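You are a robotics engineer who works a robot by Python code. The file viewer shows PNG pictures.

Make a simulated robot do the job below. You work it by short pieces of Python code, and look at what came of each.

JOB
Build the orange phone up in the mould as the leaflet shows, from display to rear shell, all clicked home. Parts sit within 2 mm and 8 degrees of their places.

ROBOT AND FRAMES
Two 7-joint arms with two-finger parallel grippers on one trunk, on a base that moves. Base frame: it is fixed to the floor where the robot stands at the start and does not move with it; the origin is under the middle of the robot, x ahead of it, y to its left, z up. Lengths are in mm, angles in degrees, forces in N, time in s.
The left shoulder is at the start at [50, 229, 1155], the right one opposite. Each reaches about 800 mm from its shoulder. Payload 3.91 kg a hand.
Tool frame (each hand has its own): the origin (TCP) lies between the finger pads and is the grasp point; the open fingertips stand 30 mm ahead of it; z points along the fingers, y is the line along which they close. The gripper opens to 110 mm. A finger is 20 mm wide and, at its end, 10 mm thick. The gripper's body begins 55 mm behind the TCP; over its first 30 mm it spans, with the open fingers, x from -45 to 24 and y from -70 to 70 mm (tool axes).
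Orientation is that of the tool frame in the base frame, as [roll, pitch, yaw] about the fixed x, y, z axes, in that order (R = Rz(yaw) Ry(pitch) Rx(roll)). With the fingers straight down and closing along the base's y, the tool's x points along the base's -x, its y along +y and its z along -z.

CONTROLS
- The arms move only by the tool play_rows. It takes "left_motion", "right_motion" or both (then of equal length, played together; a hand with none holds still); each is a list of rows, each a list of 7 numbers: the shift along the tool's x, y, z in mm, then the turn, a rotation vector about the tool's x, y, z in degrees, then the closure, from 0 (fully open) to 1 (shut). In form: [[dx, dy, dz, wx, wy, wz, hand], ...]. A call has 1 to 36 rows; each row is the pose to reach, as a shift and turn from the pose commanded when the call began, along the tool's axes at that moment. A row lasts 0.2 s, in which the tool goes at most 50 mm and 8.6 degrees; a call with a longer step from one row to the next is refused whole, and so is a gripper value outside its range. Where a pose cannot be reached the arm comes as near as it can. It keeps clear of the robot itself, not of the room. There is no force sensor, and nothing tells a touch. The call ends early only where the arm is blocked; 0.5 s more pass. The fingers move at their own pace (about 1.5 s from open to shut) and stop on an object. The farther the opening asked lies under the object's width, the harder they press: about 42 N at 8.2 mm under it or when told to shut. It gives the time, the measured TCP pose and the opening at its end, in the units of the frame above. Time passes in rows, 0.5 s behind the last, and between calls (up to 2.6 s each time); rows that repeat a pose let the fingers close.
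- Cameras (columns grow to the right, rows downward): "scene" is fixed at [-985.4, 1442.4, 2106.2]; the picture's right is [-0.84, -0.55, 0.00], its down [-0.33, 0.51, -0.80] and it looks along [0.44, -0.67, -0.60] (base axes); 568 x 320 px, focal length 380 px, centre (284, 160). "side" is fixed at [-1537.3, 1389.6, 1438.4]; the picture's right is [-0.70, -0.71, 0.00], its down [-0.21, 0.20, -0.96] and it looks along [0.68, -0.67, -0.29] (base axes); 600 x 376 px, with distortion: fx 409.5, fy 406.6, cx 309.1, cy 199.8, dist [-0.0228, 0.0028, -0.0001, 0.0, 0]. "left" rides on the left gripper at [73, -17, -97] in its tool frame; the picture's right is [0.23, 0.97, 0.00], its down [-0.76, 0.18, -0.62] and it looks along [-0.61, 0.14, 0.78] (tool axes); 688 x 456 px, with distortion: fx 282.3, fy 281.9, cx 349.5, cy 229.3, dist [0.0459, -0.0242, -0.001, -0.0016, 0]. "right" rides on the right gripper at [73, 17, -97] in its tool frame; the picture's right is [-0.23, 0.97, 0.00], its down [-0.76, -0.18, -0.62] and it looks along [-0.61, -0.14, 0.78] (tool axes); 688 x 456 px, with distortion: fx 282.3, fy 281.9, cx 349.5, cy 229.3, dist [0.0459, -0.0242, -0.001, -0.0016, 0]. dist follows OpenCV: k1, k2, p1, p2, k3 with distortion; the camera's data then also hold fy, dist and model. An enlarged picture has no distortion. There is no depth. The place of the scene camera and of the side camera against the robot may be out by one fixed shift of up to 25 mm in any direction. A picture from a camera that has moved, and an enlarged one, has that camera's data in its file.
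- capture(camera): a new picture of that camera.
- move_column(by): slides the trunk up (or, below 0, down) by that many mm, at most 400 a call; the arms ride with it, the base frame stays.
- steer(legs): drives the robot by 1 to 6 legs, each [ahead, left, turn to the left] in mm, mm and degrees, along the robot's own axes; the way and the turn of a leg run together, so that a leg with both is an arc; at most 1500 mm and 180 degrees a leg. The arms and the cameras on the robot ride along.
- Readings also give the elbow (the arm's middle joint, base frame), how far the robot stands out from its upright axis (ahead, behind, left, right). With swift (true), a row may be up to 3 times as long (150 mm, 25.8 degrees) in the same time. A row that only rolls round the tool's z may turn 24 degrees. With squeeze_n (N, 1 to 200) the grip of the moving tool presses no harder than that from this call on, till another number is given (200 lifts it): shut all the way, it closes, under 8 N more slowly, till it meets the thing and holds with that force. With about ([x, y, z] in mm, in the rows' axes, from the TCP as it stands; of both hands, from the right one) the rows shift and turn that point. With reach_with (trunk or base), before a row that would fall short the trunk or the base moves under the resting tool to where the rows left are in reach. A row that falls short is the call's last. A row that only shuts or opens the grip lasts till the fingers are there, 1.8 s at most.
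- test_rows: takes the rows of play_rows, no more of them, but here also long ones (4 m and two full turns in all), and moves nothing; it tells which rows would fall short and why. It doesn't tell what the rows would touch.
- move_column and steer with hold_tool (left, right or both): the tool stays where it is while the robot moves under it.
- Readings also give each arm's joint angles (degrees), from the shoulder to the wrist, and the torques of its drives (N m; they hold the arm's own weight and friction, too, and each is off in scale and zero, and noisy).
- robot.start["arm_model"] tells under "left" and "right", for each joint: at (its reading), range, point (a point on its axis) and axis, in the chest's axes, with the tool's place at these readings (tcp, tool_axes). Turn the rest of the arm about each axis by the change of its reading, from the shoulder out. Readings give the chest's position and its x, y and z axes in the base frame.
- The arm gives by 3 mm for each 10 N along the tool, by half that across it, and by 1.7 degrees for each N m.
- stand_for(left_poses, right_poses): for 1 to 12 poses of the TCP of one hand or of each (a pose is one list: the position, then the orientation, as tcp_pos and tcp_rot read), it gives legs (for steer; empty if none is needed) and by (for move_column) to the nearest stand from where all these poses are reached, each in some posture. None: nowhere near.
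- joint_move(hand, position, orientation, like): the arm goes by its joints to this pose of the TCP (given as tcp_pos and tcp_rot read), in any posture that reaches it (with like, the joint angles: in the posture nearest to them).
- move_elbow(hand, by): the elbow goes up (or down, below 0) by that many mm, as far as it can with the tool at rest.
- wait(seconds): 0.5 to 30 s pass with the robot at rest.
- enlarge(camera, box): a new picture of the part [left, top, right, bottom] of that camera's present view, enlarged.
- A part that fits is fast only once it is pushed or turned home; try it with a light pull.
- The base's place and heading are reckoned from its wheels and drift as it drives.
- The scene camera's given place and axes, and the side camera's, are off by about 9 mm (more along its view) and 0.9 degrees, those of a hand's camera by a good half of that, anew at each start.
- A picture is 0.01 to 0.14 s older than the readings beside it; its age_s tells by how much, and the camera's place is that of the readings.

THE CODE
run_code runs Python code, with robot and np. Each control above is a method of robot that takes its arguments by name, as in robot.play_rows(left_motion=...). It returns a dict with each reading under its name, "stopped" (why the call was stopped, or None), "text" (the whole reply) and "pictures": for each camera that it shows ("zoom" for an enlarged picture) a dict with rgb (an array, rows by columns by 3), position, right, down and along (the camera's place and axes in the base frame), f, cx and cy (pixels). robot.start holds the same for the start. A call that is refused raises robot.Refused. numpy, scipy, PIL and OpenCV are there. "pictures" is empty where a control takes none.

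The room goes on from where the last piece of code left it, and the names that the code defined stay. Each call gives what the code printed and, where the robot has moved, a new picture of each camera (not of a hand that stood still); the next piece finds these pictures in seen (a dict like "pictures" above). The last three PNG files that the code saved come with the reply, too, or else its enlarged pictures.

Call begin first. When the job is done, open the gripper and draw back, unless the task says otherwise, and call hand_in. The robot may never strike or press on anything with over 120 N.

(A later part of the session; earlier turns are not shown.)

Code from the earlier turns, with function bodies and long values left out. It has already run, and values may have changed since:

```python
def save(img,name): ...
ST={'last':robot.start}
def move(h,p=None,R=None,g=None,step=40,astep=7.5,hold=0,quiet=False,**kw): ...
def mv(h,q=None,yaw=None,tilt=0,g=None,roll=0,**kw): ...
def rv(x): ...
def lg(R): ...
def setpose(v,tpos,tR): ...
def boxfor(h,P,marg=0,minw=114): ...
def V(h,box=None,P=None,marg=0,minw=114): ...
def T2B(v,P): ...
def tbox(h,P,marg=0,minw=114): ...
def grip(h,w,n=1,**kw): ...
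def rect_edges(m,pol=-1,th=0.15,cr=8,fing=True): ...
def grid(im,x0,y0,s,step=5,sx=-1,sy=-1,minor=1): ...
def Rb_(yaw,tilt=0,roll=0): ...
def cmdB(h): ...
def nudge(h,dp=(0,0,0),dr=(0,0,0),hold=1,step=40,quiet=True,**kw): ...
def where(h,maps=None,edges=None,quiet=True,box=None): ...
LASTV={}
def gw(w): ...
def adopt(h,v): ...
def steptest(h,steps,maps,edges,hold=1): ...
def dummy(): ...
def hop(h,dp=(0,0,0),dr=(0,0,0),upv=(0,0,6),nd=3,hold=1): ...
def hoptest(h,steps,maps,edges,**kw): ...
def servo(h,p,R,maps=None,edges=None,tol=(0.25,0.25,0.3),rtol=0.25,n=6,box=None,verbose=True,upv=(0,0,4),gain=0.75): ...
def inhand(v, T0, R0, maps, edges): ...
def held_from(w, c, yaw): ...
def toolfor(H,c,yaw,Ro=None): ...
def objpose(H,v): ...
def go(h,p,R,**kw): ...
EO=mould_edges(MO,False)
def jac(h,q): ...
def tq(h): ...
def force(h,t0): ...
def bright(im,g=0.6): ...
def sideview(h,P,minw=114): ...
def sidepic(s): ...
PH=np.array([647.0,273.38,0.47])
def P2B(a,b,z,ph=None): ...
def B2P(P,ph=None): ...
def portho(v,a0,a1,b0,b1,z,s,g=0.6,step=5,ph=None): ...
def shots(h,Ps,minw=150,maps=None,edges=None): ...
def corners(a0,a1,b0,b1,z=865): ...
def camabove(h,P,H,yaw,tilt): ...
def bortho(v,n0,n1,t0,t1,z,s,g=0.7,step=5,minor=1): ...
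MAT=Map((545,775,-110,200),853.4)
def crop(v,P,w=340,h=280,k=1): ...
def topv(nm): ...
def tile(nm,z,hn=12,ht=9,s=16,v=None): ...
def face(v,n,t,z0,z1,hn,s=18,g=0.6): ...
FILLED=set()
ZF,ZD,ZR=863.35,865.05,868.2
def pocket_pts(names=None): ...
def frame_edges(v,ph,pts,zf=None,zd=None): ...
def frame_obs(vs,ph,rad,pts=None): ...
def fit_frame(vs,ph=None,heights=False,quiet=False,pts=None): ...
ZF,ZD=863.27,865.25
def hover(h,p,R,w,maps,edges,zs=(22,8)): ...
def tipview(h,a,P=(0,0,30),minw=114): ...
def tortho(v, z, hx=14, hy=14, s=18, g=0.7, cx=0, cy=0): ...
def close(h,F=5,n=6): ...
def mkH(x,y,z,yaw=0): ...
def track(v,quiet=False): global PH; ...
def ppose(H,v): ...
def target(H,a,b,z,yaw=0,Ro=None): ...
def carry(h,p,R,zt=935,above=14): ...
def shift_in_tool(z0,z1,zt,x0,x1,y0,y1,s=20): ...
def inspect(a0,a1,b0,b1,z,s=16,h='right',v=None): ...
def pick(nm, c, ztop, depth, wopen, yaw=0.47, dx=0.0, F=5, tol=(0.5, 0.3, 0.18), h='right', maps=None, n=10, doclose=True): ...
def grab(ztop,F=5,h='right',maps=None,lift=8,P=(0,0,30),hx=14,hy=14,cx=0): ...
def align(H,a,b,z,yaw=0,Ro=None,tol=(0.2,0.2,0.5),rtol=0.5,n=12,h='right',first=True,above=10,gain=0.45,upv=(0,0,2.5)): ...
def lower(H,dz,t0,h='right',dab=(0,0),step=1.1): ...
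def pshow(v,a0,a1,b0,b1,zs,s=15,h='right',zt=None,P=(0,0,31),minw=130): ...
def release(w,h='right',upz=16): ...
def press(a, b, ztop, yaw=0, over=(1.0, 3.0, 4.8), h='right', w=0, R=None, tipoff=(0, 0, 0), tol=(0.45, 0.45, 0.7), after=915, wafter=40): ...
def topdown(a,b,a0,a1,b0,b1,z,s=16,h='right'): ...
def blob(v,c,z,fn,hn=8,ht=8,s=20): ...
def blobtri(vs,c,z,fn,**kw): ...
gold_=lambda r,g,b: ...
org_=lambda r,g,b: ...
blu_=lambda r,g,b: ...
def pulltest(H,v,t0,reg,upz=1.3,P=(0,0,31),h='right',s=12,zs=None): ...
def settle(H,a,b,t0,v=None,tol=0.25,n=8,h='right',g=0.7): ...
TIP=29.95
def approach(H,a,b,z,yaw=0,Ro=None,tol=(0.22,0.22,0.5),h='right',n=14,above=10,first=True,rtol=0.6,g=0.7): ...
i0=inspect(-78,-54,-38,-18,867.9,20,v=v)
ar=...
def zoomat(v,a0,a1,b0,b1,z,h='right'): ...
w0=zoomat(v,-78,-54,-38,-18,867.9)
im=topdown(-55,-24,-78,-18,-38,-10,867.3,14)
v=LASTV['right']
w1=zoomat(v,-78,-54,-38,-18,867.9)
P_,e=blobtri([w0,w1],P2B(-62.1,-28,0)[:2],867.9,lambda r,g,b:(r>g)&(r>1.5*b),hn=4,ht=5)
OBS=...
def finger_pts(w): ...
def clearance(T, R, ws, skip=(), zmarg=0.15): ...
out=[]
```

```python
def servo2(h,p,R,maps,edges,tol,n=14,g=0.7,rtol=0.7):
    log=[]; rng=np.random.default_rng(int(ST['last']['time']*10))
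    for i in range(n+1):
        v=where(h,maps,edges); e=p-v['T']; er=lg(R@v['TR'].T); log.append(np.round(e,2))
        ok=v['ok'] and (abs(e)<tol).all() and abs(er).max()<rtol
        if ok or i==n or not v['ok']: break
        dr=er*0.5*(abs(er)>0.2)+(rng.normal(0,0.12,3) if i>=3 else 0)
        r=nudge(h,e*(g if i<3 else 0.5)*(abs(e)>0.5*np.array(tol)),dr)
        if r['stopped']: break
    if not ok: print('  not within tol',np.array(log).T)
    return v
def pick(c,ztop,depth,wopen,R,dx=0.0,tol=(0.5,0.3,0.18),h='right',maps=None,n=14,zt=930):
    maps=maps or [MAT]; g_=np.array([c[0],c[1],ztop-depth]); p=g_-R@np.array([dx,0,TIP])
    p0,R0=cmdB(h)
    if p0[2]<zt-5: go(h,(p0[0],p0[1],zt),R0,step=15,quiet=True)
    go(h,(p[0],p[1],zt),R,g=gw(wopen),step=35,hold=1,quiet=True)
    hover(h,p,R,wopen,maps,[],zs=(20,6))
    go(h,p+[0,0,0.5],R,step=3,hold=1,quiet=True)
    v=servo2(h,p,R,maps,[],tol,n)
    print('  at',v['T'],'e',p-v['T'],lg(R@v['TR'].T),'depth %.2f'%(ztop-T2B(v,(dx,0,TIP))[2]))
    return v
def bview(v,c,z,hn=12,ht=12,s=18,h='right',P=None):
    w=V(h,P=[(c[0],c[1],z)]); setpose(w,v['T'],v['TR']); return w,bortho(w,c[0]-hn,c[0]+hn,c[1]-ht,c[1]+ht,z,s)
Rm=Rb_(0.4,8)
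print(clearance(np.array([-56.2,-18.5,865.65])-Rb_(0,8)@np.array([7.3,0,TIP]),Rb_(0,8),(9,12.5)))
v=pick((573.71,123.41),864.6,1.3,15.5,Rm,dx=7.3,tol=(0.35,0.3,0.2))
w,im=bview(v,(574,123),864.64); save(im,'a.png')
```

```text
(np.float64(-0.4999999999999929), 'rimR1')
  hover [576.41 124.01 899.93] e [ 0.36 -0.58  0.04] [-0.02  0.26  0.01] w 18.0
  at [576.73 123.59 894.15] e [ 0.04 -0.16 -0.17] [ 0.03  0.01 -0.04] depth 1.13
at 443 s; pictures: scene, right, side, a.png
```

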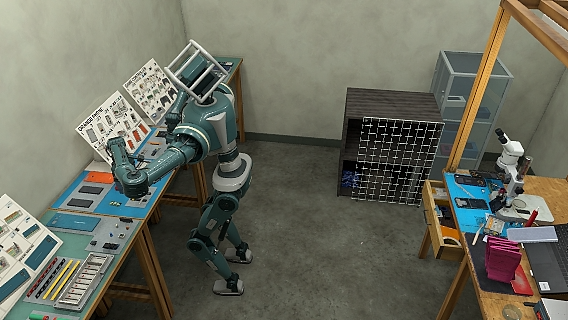

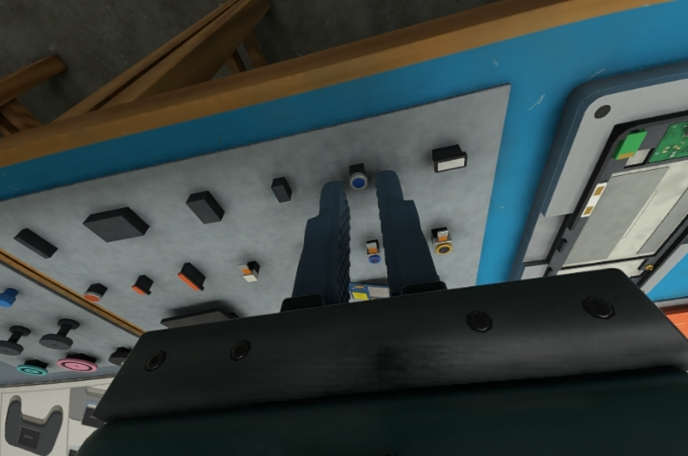

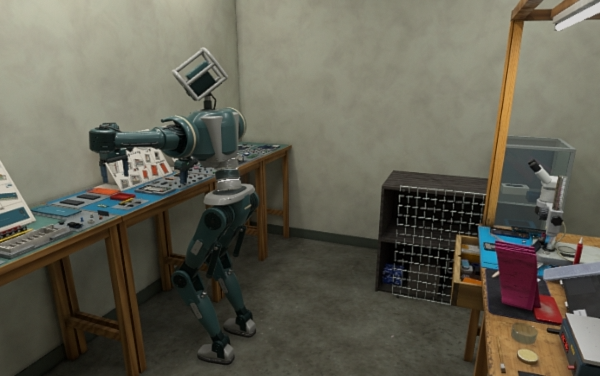

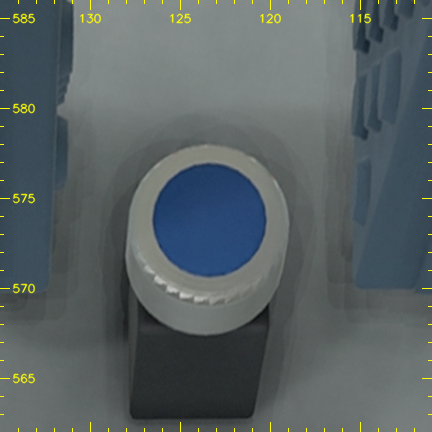

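```python
def grab2(c,ztop,F=5,h='right',maps=None,lift=8,hn=12,ht=12,s=18):
    maps=maps or [MAT]; close(h,F)
    va=where(h,maps,[]); za,ia=bview(va,c,ztop,hn,ht,s,h)
    box=boxfor(h,[(c[0],c[1],ztop)])
    nudge(h,(0,0,lift),step=2.7); zb=V(h,box); setpose(zb,va['T'],va['TR'])   # as if the hand had not moved
    print('  closed at',va['T'],'w',ST['last'][h+'_grip_width'])
    save(np.hstack([ia,bortho(zb,c[0]-hn,c[0]+hn,c[1]-ht,c[1]+ht,ztop,s)]),'a.png')
    return va,za,zb
va,za,zb=grab2((574,123),864.64,5)
for z in (za,zb): print(blob(z,(573.7,123.4),864.64,blu_))
```

```text
closed w 8.3
  closed at [576.66 123.64 894.14] w 8.3
(array([571.71, 123.69, 864.64]), np.float64(5.75))
(array([571.53, 124.22, 864.64]), np.float64(3.2375))
at 446 s; pictures: scene, right, side, a.png
```

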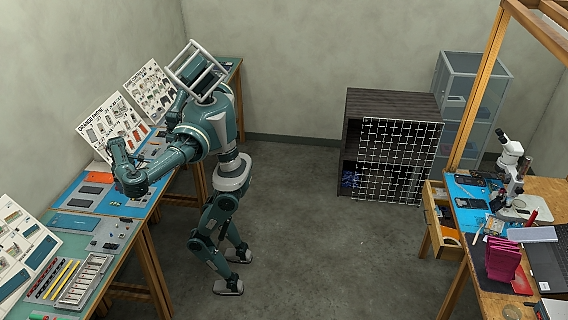

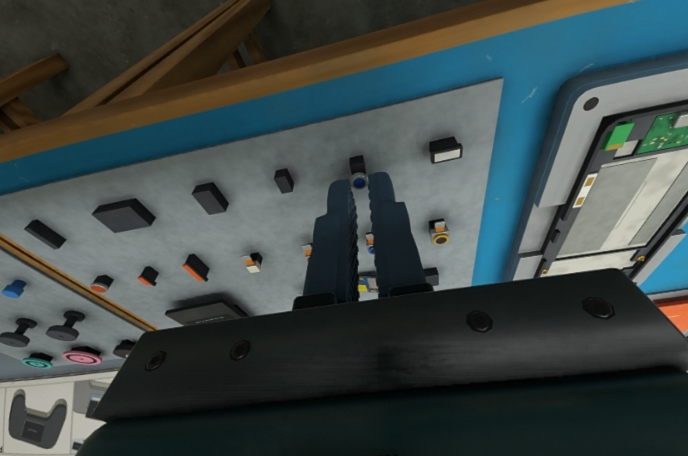

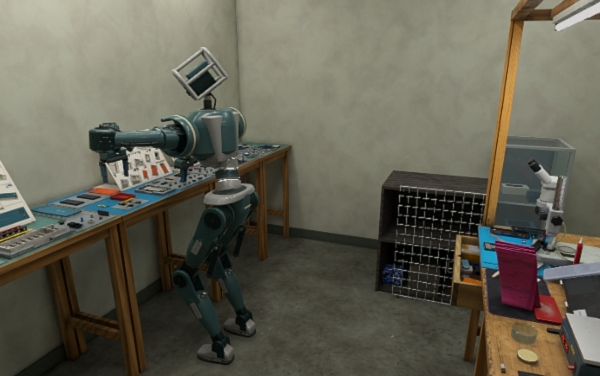

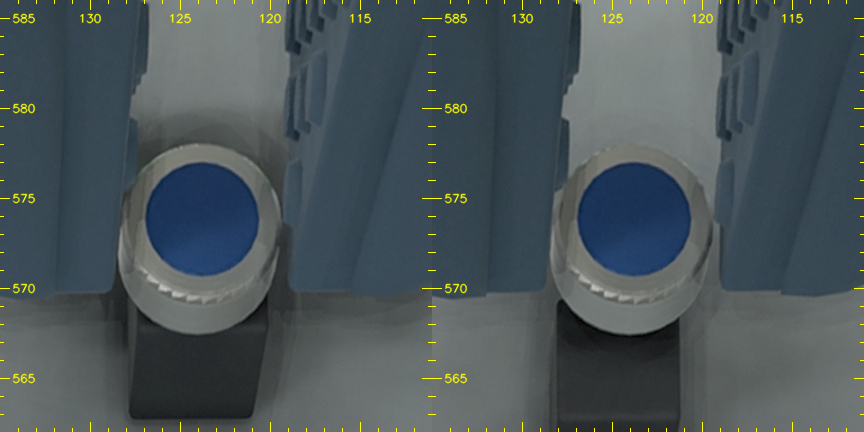

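```python
def approach(H,a,b,z,yaw=0,Ro=None,tol=(0.25,0.25,0.55),h='right',n=16,above=10,first=True,rtol=0.7,g=0.7):
    p,R=target(H,a,b,z,yaw,Ro); rng=np.random.default_rng(int(ST['last']['time']*10))
    if first:
        carry(h,p,R,above=above)
        v=where(h,[MAT],EO); track(v); adopt(h,v); p,R=target(H,a,b,z,yaw,Ro)
        go(h,p+[0,0,1.0],R,step=4,hold=1,quiet=True)
    c=P2B(a,b,z); log=[]
    for i in range(n+1):
        v=where(h,[MAT],EO); e=c-(v['T']+v['TR']@H[0]); er=lg(R@v['TR'].T); log.append(np.round(e,2))
        ok=v['ok'] and (abs(e)<tol).all() and abs(er).max()<rtol
        if ok or i==n or not v['ok']: break
        dr=er*0.5*(abs(er)>0.2)+(rng.normal(0,0.12,3) if i>=3 else 0)
        r=nudge(h,e*(g if i<3 else 0.45)*(abs(e)>0.5*np.array(tol))-np.cross(np.radians(dr),v['TR']@H[0]),dr)
        if r['stopped']: break
    track(v,True); print('  aligned' if ok else '  NOT aligned',i,*ppose(H,v),'PH',PH)
    if not ok: print(np.array(log).T)
    return v,ok
def hshow(v,H,va,c,ztop,reg,zs,s=16,hn=12,ht=12,h='right'):
    w=V(h,tbox(h,[H[0]],minw=130)); setpose(w,v['T'],v['TR']); ims=[portho(w,*reg,q,s) for q in zs]
    u=dict(w); setpose(u,va['T'],va['TR']); hn=(reg[1]-reg[0])/2; ims.append(bortho(u,c[0]-hn,c[0]+hn,c[1]-ht,c[1]+ht,ztop,s)); save(np.hstack(ims),'a.png'); return w
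HM=held_from(va,(573.8,123.75,861.45),0.47); print(HM[0])
v,ok=approach(HM,-56.2,-18.5,866.1); t0=tq('right')
if ok: v=lower(HM,1.7,t0)
w=hshow(v,HM,va,(574,123),864.64,(-68,-44,-32,-6),[ZD])
```

```text
[ 7.4   0.15 31.97]
  frame [646.86 273.42   0.38] n 90 med 0.069
  NOT aligned 16 [-55.74 -18.7  866.16] [-0.36 -0.02 -0.35] PH [646.85 273.43   0.4 ]
[[ 0.23  0.24  0.26  0.18  0.25  0.49 -0.38 -0.62  0.15  0.31  0.38  0.43 -0.74  0.52 -0.67 -0.5  -0.45]
 [ 0.36  0.33  0.29  0.35  0.27 -0.64 -1.01  0.09  0.32  0.24  0.13  0.14  0.14  0.23  0.12 -0.02  0.2 ]
 [-1.51 -0.46 -0.47  0.56  0.55  0.36 -0.62 -0.55  0.43  0.45 -0.6  -0.58  0.45 -0.49  0.48  0.39 -0.06]]
at 458 s; pictures: scene, right, side, a.png
```

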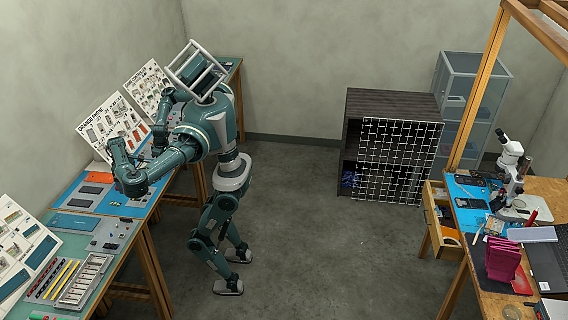

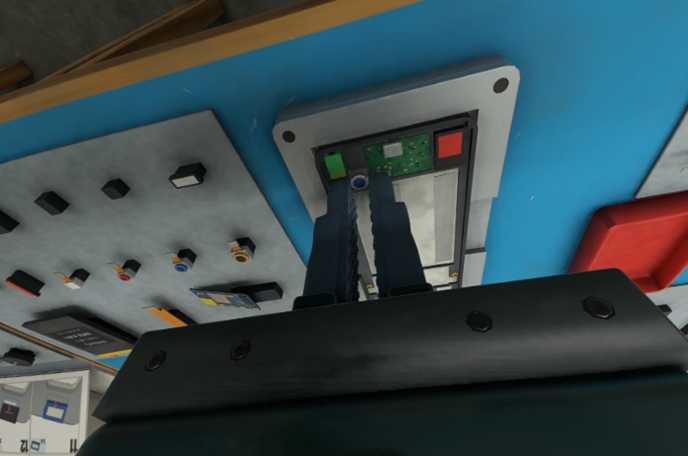

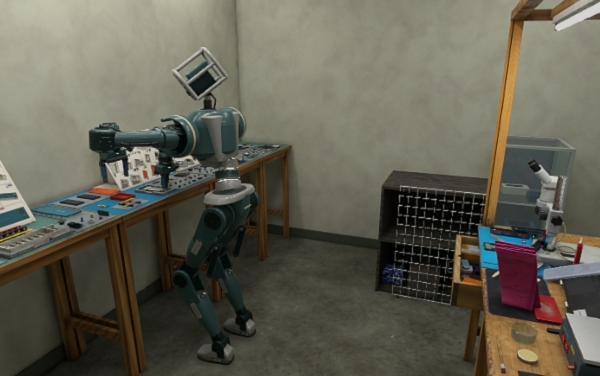

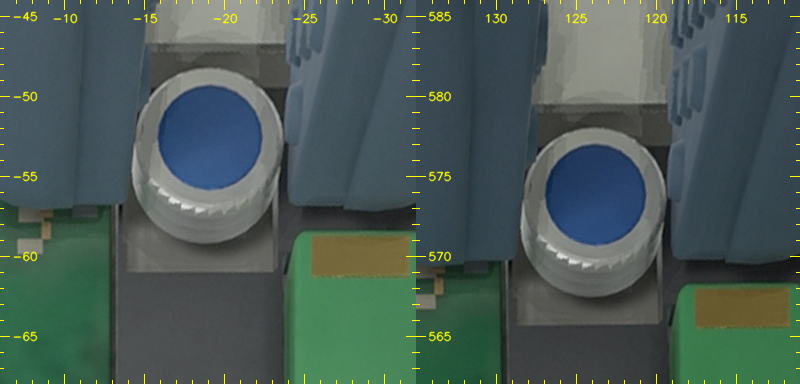

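```python
RNG=np.random.default_rng(1)
def seek(h,pt,c,R,maps,edges,tol,n=20,amp=(0.6,0.6,0.0),rtol=1.2):
    # bring tool point pt to c; try slightly different leans, keep a running mean of the arm's offset
    D=[];E=[];log=[]
    for i in range(n+1):
        v=where(h,maps,edges); got=v['T']+v['TR']@pt; e=c-got; er=lg(R@v['TR'].T); log.append(np.round(e,2))
        ok=bool(v['ok'] and (abs(e)<tol).all() and abs(er).max()<rtol)
        if ok or i==n or not v['ok']: break
        pc,Rc=cmdB(h); D.append(pc+Rc@pt-got); E.append(lg(Rc@v['TR'].T))
        d=np.mean(D[-6:],0); Rn=rv(np.mean(E[-6:],0))@rv(RNG.uniform(-1,1,3)*amp*(i>=1))@R
        r=go(h,c+d-Rn@pt,Rn,hold=1,quiet=True)
        if r['stopped']: break
    if not ok: print('  not within tol',np.array(log).T)
    return v,ok,i
def approach(H,a,b,z,yaw=0,Ro=None,tol=(0.24,0.24,0.65),h='right',n=22,above=10,first=True,amp=(0.6,0.6,0.0),rtol=1.2):
    p,R=target(H,a,b,z,yaw,Ro)
    if first:
        carry(h,p,R,above=above)
        v=where(h,[MAT],EO); track(v); adopt(h,v); p,R=target(H,a,b,z,yaw,Ro)
        go(h,p+[0,0,1.0],R,step=4,hold=1,quiet=True)
    v,ok,i=seek(h,H[0],P2B(a,b,z),R,[MAT],EO,np.array(tol),n,amp,rtol)
    track(v,True); print('  aligned' if ok else '  NOT aligned',i,*ppose(H,v),'PH',PH)
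    return v,ok
v,ok=approach(HM,-56.2,-18.5,866.2,first=False); t0=tq('right')
if ok: v=lower(HM,ppose(HM,v)[0][2]-864.3,t0)
w=hshow(v,HM,va,(574,123),864.64,(-68,-44,-32,-6),[ZD])
```

```text
aligned 11 [-56.43 -18.34 866.44] [ 0.14 -0.28 -0.14] PH [646.85 273.43   0.45]
  lowered [-56.47 -18.39 864.01] [ 0.18 -0.24 -0.13] F [-0.26 -0.56  1.02]
at 465 s; pictures: scene, side, a.png
```

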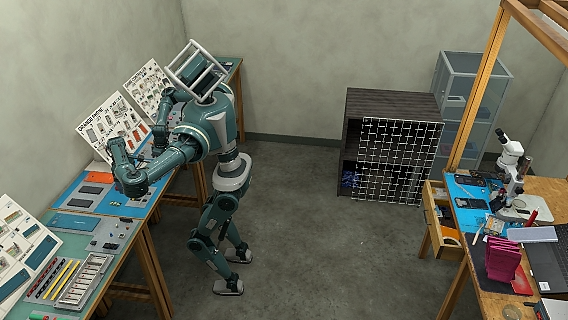

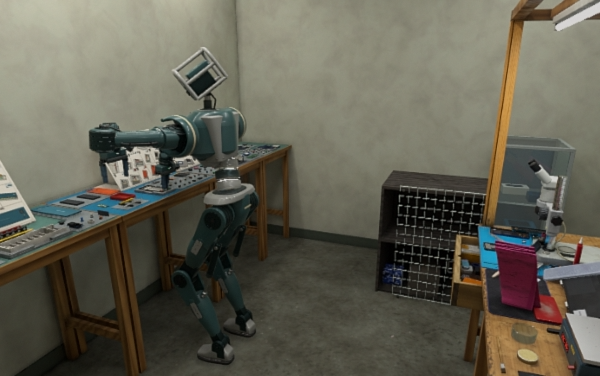

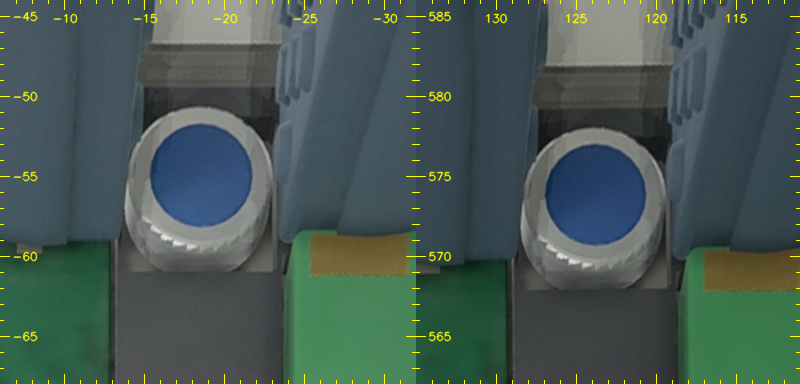

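```python
release(12,upz=14); FILLED.add('mot')
v=where('right',[MAT],EO); track(v); adopt('right',v)
i0=inspect(-66,-46,-28,-9,866.5,20,v=v)
P_=B2P(blob(zoomat(v,-66,-46,-28,-9,866.5),P2B(-56.2,-18.5,0)[:2],866.5,lambda r,g,b:(b>1.8*r)&(b>45),hn=5,ht=4)[0]); print(P_)
def press(a,b,ztop,R,tipoff=(0,0,0),over=(1.5,3.5,5.2),h='right',w=0,tol=(0.6,0.6,0.8),after=912,wafter=40):
    pt=np.array([0,0,TIP])+tipoff; c=P2B(a,b,ztop+2.2); p=c-R@pt
    p0,R0=cmdB(h)
    if p0[2]<p[2]+8: go(h,(p0[0],p0[1],p[2]+12),R0,step=8,quiet=True)
    go(h,p+[0,0,10],R,g=gw(w),hold=5,quiet=True,squeeze_n=10)
    v=where(h,[MAT],EO); adopt(h,v); go(h,p+[0,0,0.3],R,step=4,hold=1,quiet=True)
    v,ok,i=seek(h,pt,c,R,[MAT],EO,np.array(tol),8,(0.3,0.3,0)); t0=tq(h); z=T2B(v,pt)[2]
    for o in over:
        nudge(h,(0,0,(ztop-o)-z),step=1.2); z=ztop-o; v=where(h,[MAT],EO); print('  press %.1f'%o,B2P(T2B(v,pt)),'F',force(h,t0))
    nudge(h,(0,0,over[-1]+2),step=2.5); nudge(h,(0,0,after-cmdB(h)[0][2]),step=8)
    if wafter: grip(h,wafter,2)
    v=where(h,[MAT],EO); track(v); adopt(h,v); return v
if np.abs(P_[:2]-[-56.2,-18.5]).max()<0.6:
    v=press(-57.3,-18.5,866.5,Rb_(PH[2],8),tipoff=(10,0,0))
    i1=inspect(-66,-46,-28,-9,866.5,20,v=v); save(np.hstack([i0,i1]),'a.png')
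    print(B2P(blob(zoomat(v,-66,-46,-28,-9,866.5),P2B(-56.2,-18.5,0)[:2],866.5,lambda r,g,b:(b>1.8*r)&(b>45),hn=5,ht=4)[0]))
else: save(i0,'a.png')
```

```text
frame [646.87 273.42   0.44] n 104 med 0.055
[-56.37 -18.24 866.5 ]
  press 1.5 [-57.07 -18.89 866.21] F [-0.9  -1.6   5.84]
  press 3.5 [-57.11 -18.88 866.08] F [-0.09 -0.88  5.93]
  press 5.2 [-57.15 -18.88 865.98] F [-0.82 -2.21 11.47]
  frame [646.84 273.49   0.46] n 115 med 0.064
[-56.02 -18.53 866.5 ]
at 475 s; pictures: scene, right, side, a.png
```

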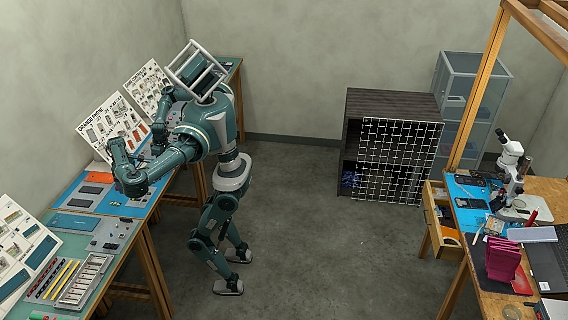

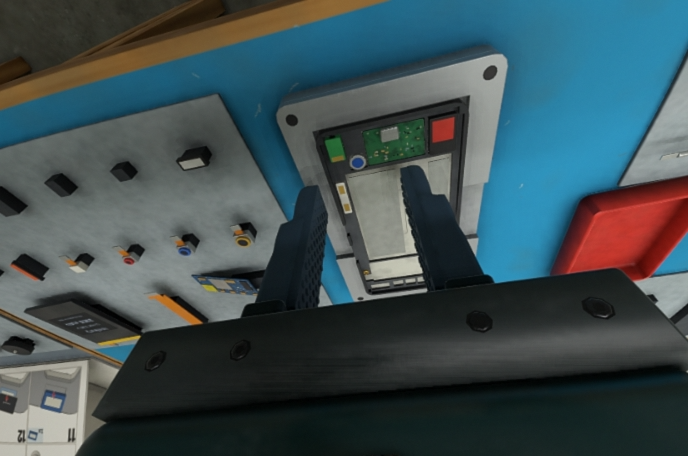

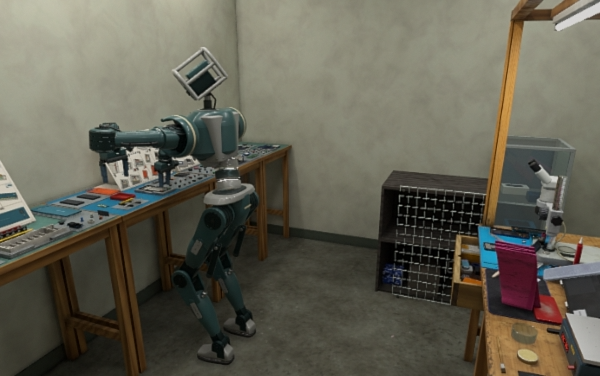

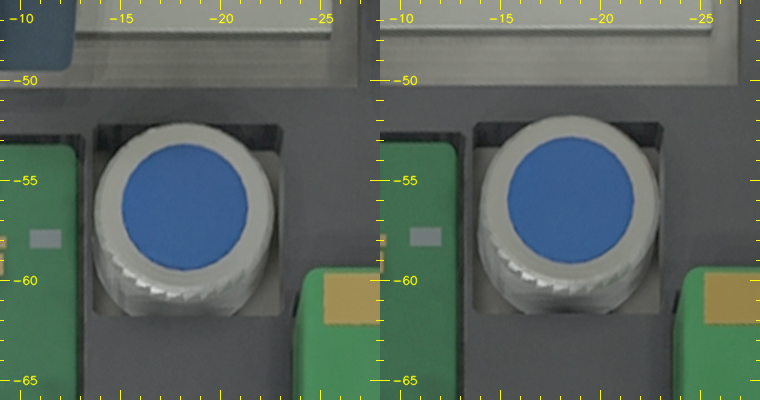

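```python
mv('right',(610,240,935),0,quiet=True)
v=pick((632.85,-49.8),864.1,1.9,12,Rb_(0.45),dx=3.0,tol=(0.6,0.25,0.25))
w,im=bview(v,(633,-50),864.1); save(im,'a.png')
```

```text
hover [636.66 -49.97 898.83] e [-0.81  0.19 -0.68] [-0.16 -0.25  0.01] w 11.9
  not within tol [[-0.08  0.1  -0.06 -0.    0.04  0.2   0.03 -0.15  0.03 -0.03 -0.21 -0.27 -0.17  0.05 -0.15]
 [-0.34 -0.42  0.42  0.49 -0.4  -0.5   0.53  0.48 -0.55 -0.58  0.35  0.67 -0.26 -0.55  0.26]
 [-0.86  0.33  0.4  -0.62 -0.64  0.36  0.5   0.38 -0.75 -0.71  0.4   0.37  0.35 -0.73  0.27]]
  at [636.   -50.03 891.88] e [-0.15  0.26  0.27] [ 0.13  0.1  -0.  ] depth 2.17
at 489 s; pictures: scene, right, side, a.png
```

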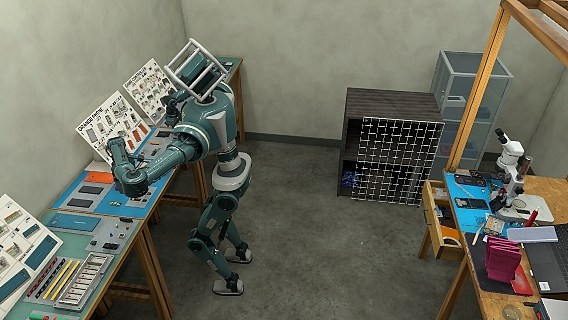

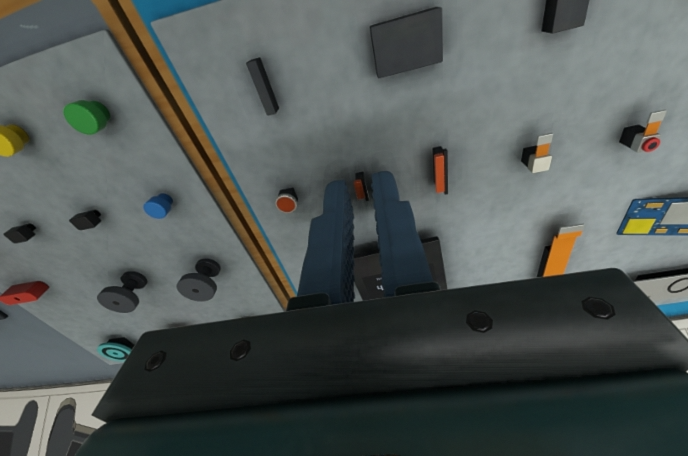

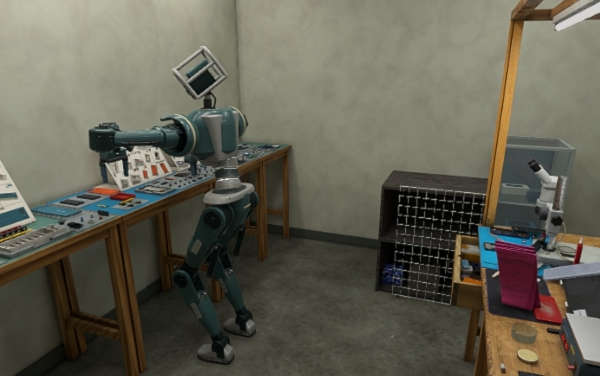

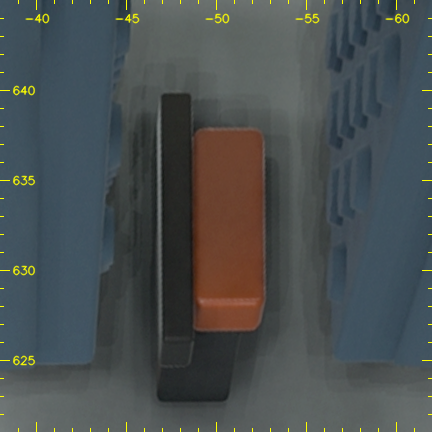

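```python
def close(h,F=5,n=6,w=0):
    r=move(h,g=gw(w),hold=n,quiet=True,squeeze_n=F); print('  closed w',r[h+'_grip_width']); return r
def grab2(c,ztop,F=5,h='right',maps=None,lift=8,hn=12,ht=12,s=18,w=0):
    maps=maps or [MAT]; close(h,F,w=w)
    va=where(h,maps,[]); za,ia=bview(va,c,ztop,hn,ht,s,h)
    box=boxfor(h,[(c[0],c[1],ztop)])
    nudge(h,(0,0,lift),step=2.7); zb=V(h,box); setpose(zb,va['T'],va['TR'])   # as if the hand had not moved
    print('  closed at',va['T'],'w',ST['last'][h+'_grip_width'])
    save(np.hstack([ia,bortho(zb,c[0]-hn,c[0]+hn,c[1]-ht,c[1]+ht,ztop,s)]),'a.png')
    return va,za,zb
va,za,zb=grab2((633,-50),864.1,7,w=3.6,ht=8,s=22)
```

```text
closed w 5.4
  closed at [635.99 -50.13 891.76] w 5.4
at 492 s; pictures: scene, right, side, a.png
```

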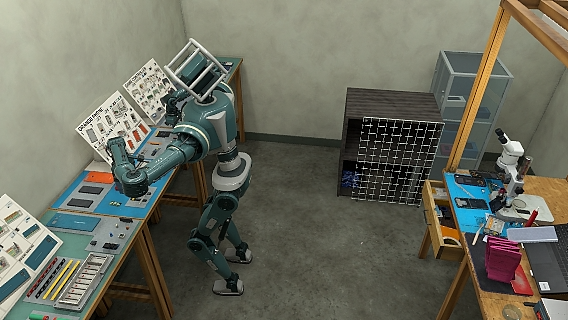

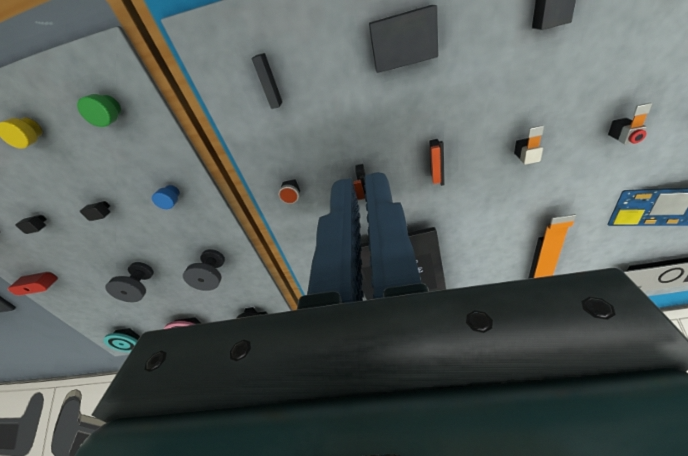

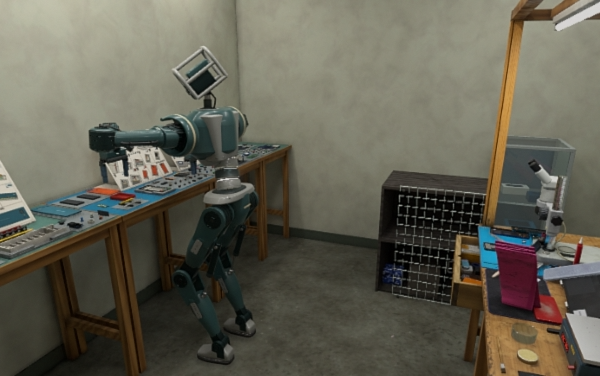

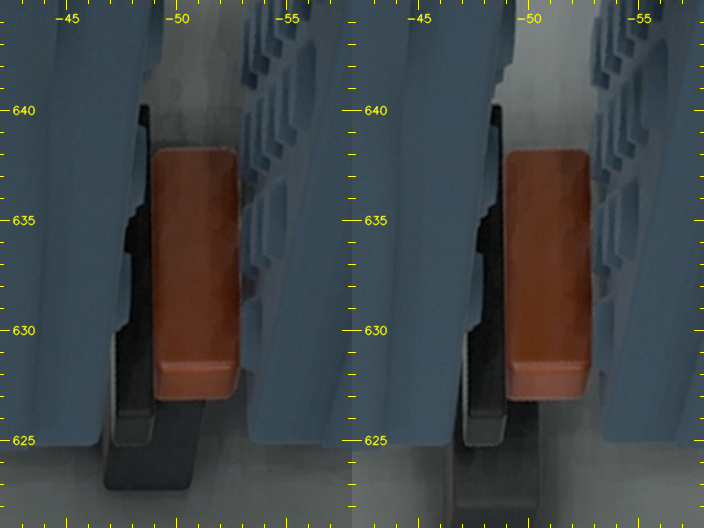

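```python
HK=held_from(va,(633.05,-48.9,861.45),0.45); print(HK[0])
v,ok=approach(HK,-7.65,-34.35,869.2,tol=(0.18,0.3,0.6)); t0=tq('right')
if ok: v=lower(HK,ppose(HK,v)[0][2]-867.3,t0)
w=hshow(v,HK,va,(633,-50),864.1,(-20,6,-44,-26),[867.3,ZR],s=20,ht=8)
```

```text
[ 2.99  1.33 30.3 ]
  frame [646.67 273.43   0.43] n 122 med 0.036
  aligned 1 [ -8.04 -34.4  868.88] [ 0.04 -0.41 -0.02] PH [646.88 273.42   0.44]
  lowered [ -8.01 -34.27 867.46] [ 0.05 -0.41  0.01] F [ 0.05  0.02 -0.11]
at 498 s; pictures: scene, right, side, a.png
```

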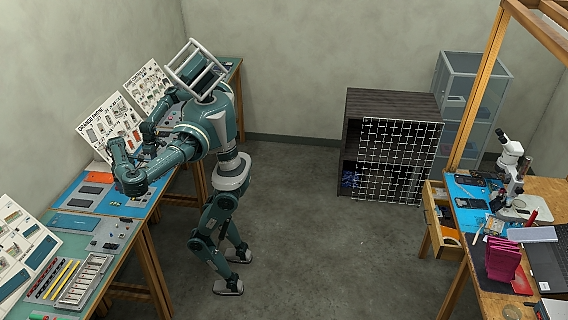

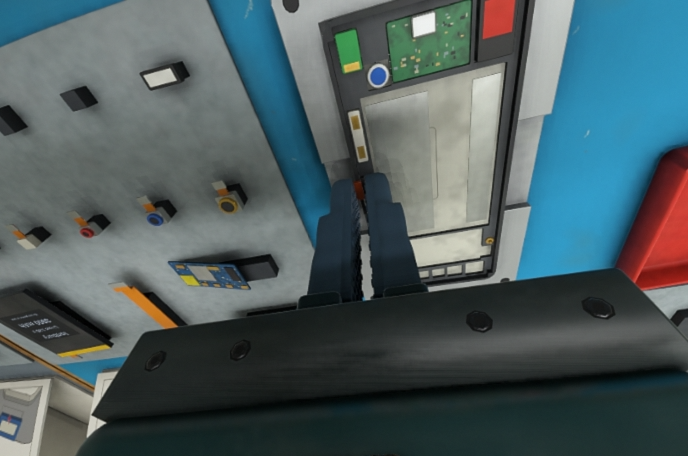

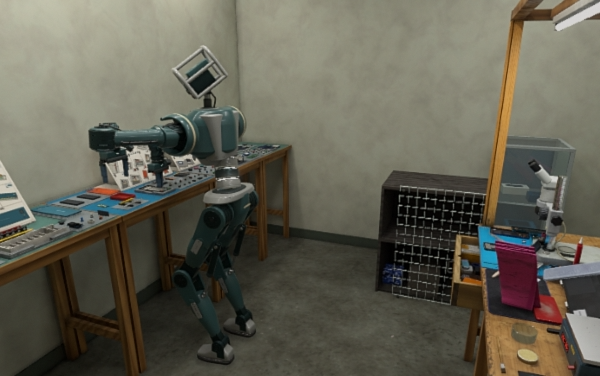

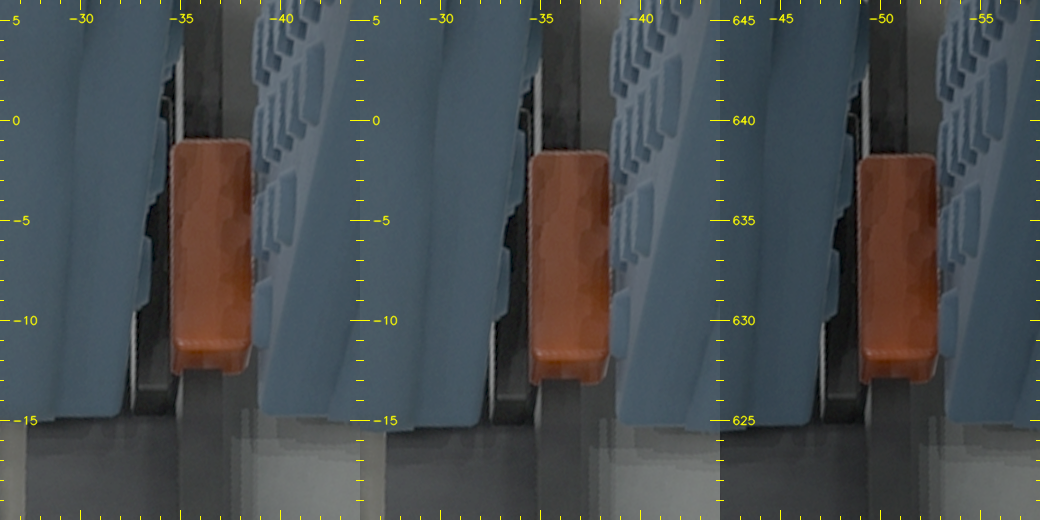

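```python
v=lower(HK,1.3,t0,dab=(0.15,-0.15)); v=lower(HK,1.2,t0); v=lower(HK,1.0,t0)
w=hshow(v,HK,va,(633,-50),864.1,(-20,6,-44,-26),[867.95],s=20,ht=8)
```

```text
lowered [ -7.98 -34.27 866.31] [ 0.05 -0.43  0.01] F [ 0.38  0.42 -1.18]
  lowered [ -8.02 -34.23 865.35] [ 0.05 -0.44  0.  ] F [ 0.3   0.29 -0.79]
  lowered [ -8.06 -33.28 865.16] [ 0.04 -0.45 -0.  ] F [0.5  0.97 1.07]
at 500 s; pictures: scene, side, a.png
```

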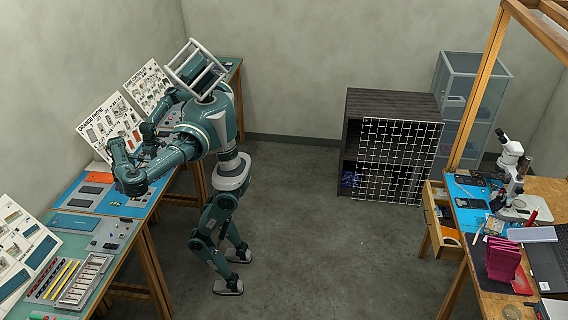

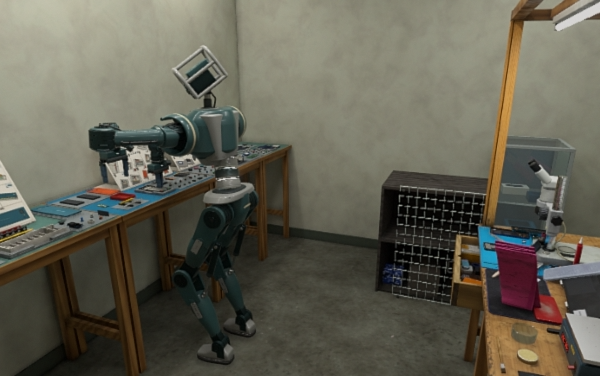

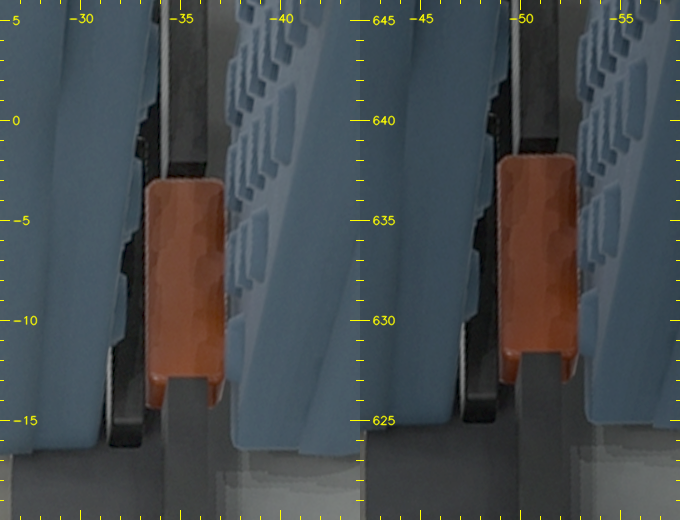

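```python
for i in range(4):
    v=lower(HK,-0.5 if i==0 else 0,t0,dab=(0,-0.5)); track(v); e=ppose(HK,v)[0]; print(e)
    if e[1]<-34.35: break
w=hshow(v,HK,va,(633,-50),864.1,(-20,6,-44,-26),[867.95],s=20,ht=8)
```

```text
lowered [ -8.06 -33.3  865.13] [ 0.11 -0.41  0.02] F [0.48 1.24 1.3 ]
  frame [646.84 274.07   0.45] n 118 med 0.044
[ -8.03 -33.96 865.13]
  lowered [ -7.94 -34.79 865.15] [ 0.14 -0.4   0.01] F [0.57 1.52 0.91]
  frame [646.85 273.44   0.43] n 119 med 0.041
[ -7.93 -34.16 865.15]
  lowered [ -7.86 -34.52 865.23] [ 0.14 -0.37  0.04] F [ 0.64  2.84 -1.16]
  frame [646.83 273.38   0.45] n 120 med 0.040
[ -7.85 -34.46 865.23]
at 502 s; pictures: scene, side, a.png
```

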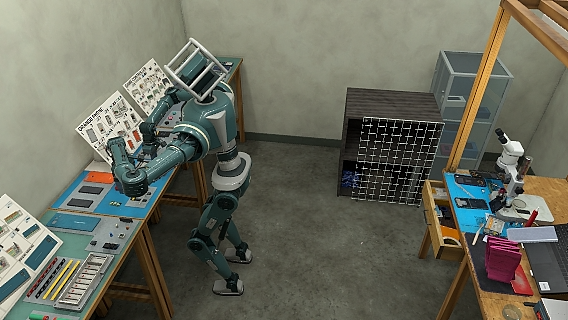

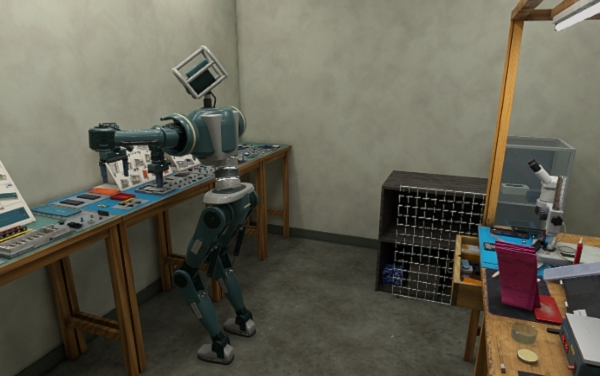

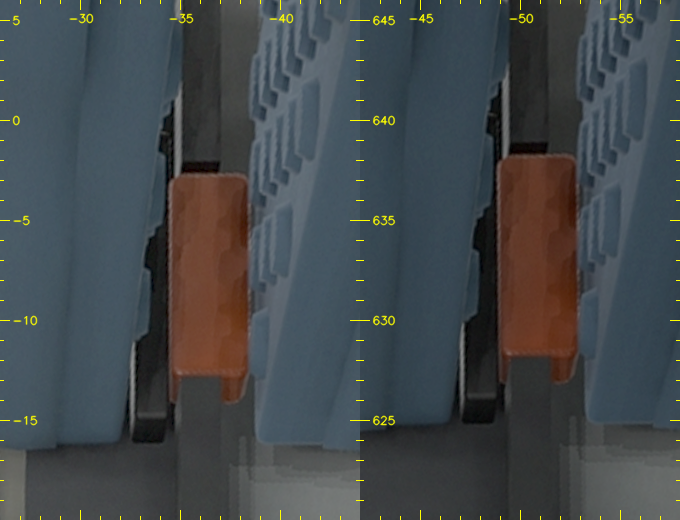

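```python
nudge('right',(0,0.3,0)); close('right',16,n=3)
v=where('right',[MAT],EO); d=v['T'][2]-cmdB('right')[0][2]; print(d)
v=lower(HK,2.0-d,t0); v=lower(HK,2.0,t0); track(v); print(ppose(HK,v))
v=pulltest(HK,v,t0,(-24,6,-44,-24),P=(3,0,30),s=20,upz=1.0)
```

```text
closed w 4.7
1.0474810913948431
  lowered [ -7.83 -34.48 865.21] [ 0.09 -0.39  0.01] F [0.06 4.02 0.38]
  lowered [ -7.79 -34.47 865.09] [ 0.1  -0.42  0.02] F [-0.52  2.98  4.9 ]
  frame [646.81 273.36   0.45] n 119 med 0.042
(array([ -7.76, -34.45, 865.09]), array([ 0.1 , -0.42,  0.02]))
  pulled [ -7.8  -34.44 865.97] rise 0.87 F [ 0.37  3.98 -3.65] w 4.7
at 506 s; pictures: scene, side, a.png
```

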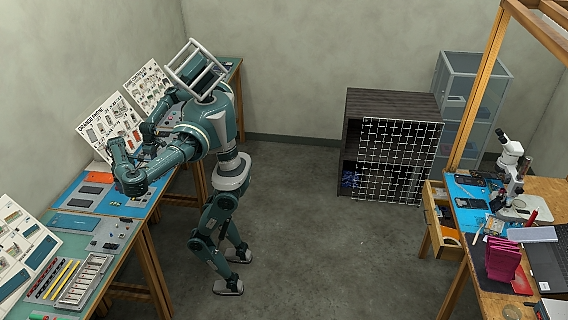

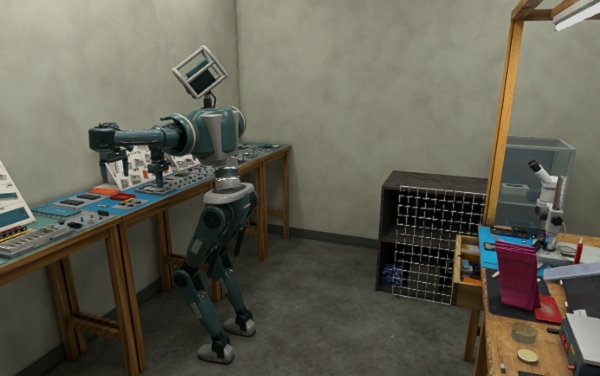

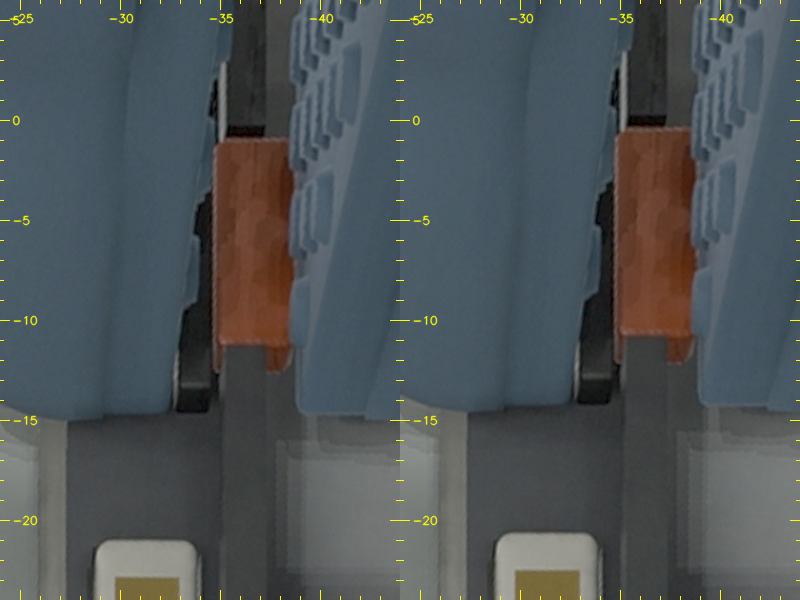

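```python
nudge('right',(0,0.5,-1.0),step=1.3); release(11,upz=16)
v=where('right',[MAT],EO); track(v); adopt('right',v); grip('right',30,1)
i0=inspect(-20,32,-44,-26,868.0,18,v=v)
OBS['pwr']=(-14.7,-0.7,-38.6,-32.7,868.0); OBS['mot']=(-60.7,-51.7,-23,-14,866.5)
def pick(c,ztop,depth,wopen,R,dx=0.0,tol=(0.5,0.3,0.2),h='right',maps=None,n=18,zt=930,amp=(0.4,0.4,0)):
    maps=maps or [MAT]; g_=np.array([c[0],c[1],ztop-depth]); pt=np.array([dx,0.15 if h=='right' else -0.3,TIP if h=='right' else 30.35]); p=g_-R@pt
    p0,R0=cmdB(h)
    if p0[2]<zt-5: go(h,(p0[0],p0[1],zt),R0,step=15,quiet=True)
    go(h,(p[0],p[1],zt),R,g=gw(wopen),step=35,hold=1,quiet=True)
    hover(h,p,R,wopen,maps,[],zs=(20,6))
    go(h,p+[0,0,0.5],R,step=3,hold=1,quiet=True)
    v,ok,i=seek(h,pt,g_,R,maps,[],np.array(tol),n,amp,0.7)
    print('  at',i,v['T'],'e',g_-T2B(v,pt),lg(R@v['TR'].T),'depth %.2f'%(ztop-T2B(v,pt)[2]))
    return v
v=pick((632.6,-10.05),864.1,1.8,12,Rb_(0.45),dx=0,tol=(0.6,0.2,0.3))
w,im=bview(v,(633,-10),864.1,hn=16,ht=8); save(im,'b.png'); save(i0.transpose(1,0,2)[::-1],'a.png')
```

```text
frame [646.71 273.54   0.39] n 114 med 0.041
  hover [632.69 -10.34 898.18] e [-0.08  0.14  0.07] [-0.12  0.01  0.01] w 12.2
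  at 1 [632.71 -10.15 892.  ] e [-0.12 -0.1   0.25] [-0.09  0.03 -0.01] depth 2.05
at 515 s; pictures: scene, right, side, b.png, a.png
```

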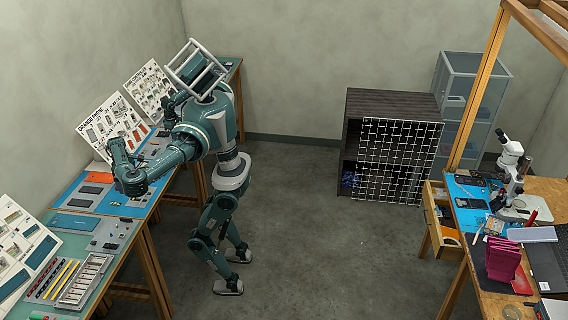

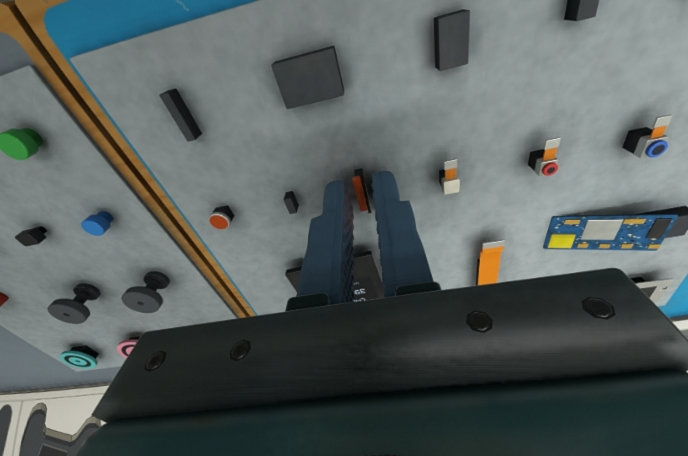

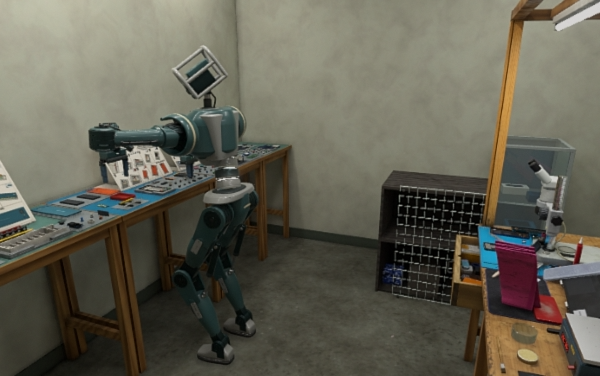

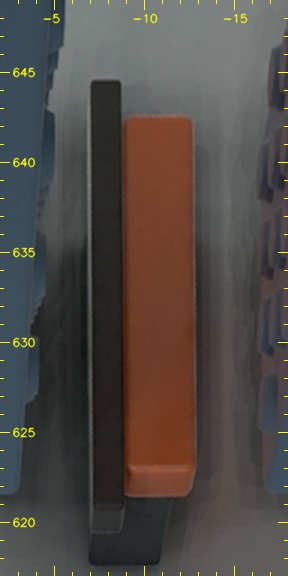

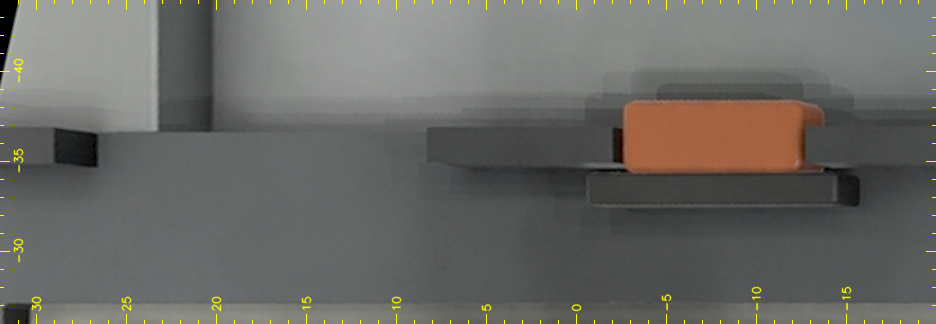

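```python
va,za,zb=grab2((633,-10),864.1,7,w=3.6,hn=16,ht=8,s=20)
```

```text
closed w 5.2
  closed at [632.77 -10.16 892.03] w 5.2
at 518 s; pictures: scene, right, side, a.png
```

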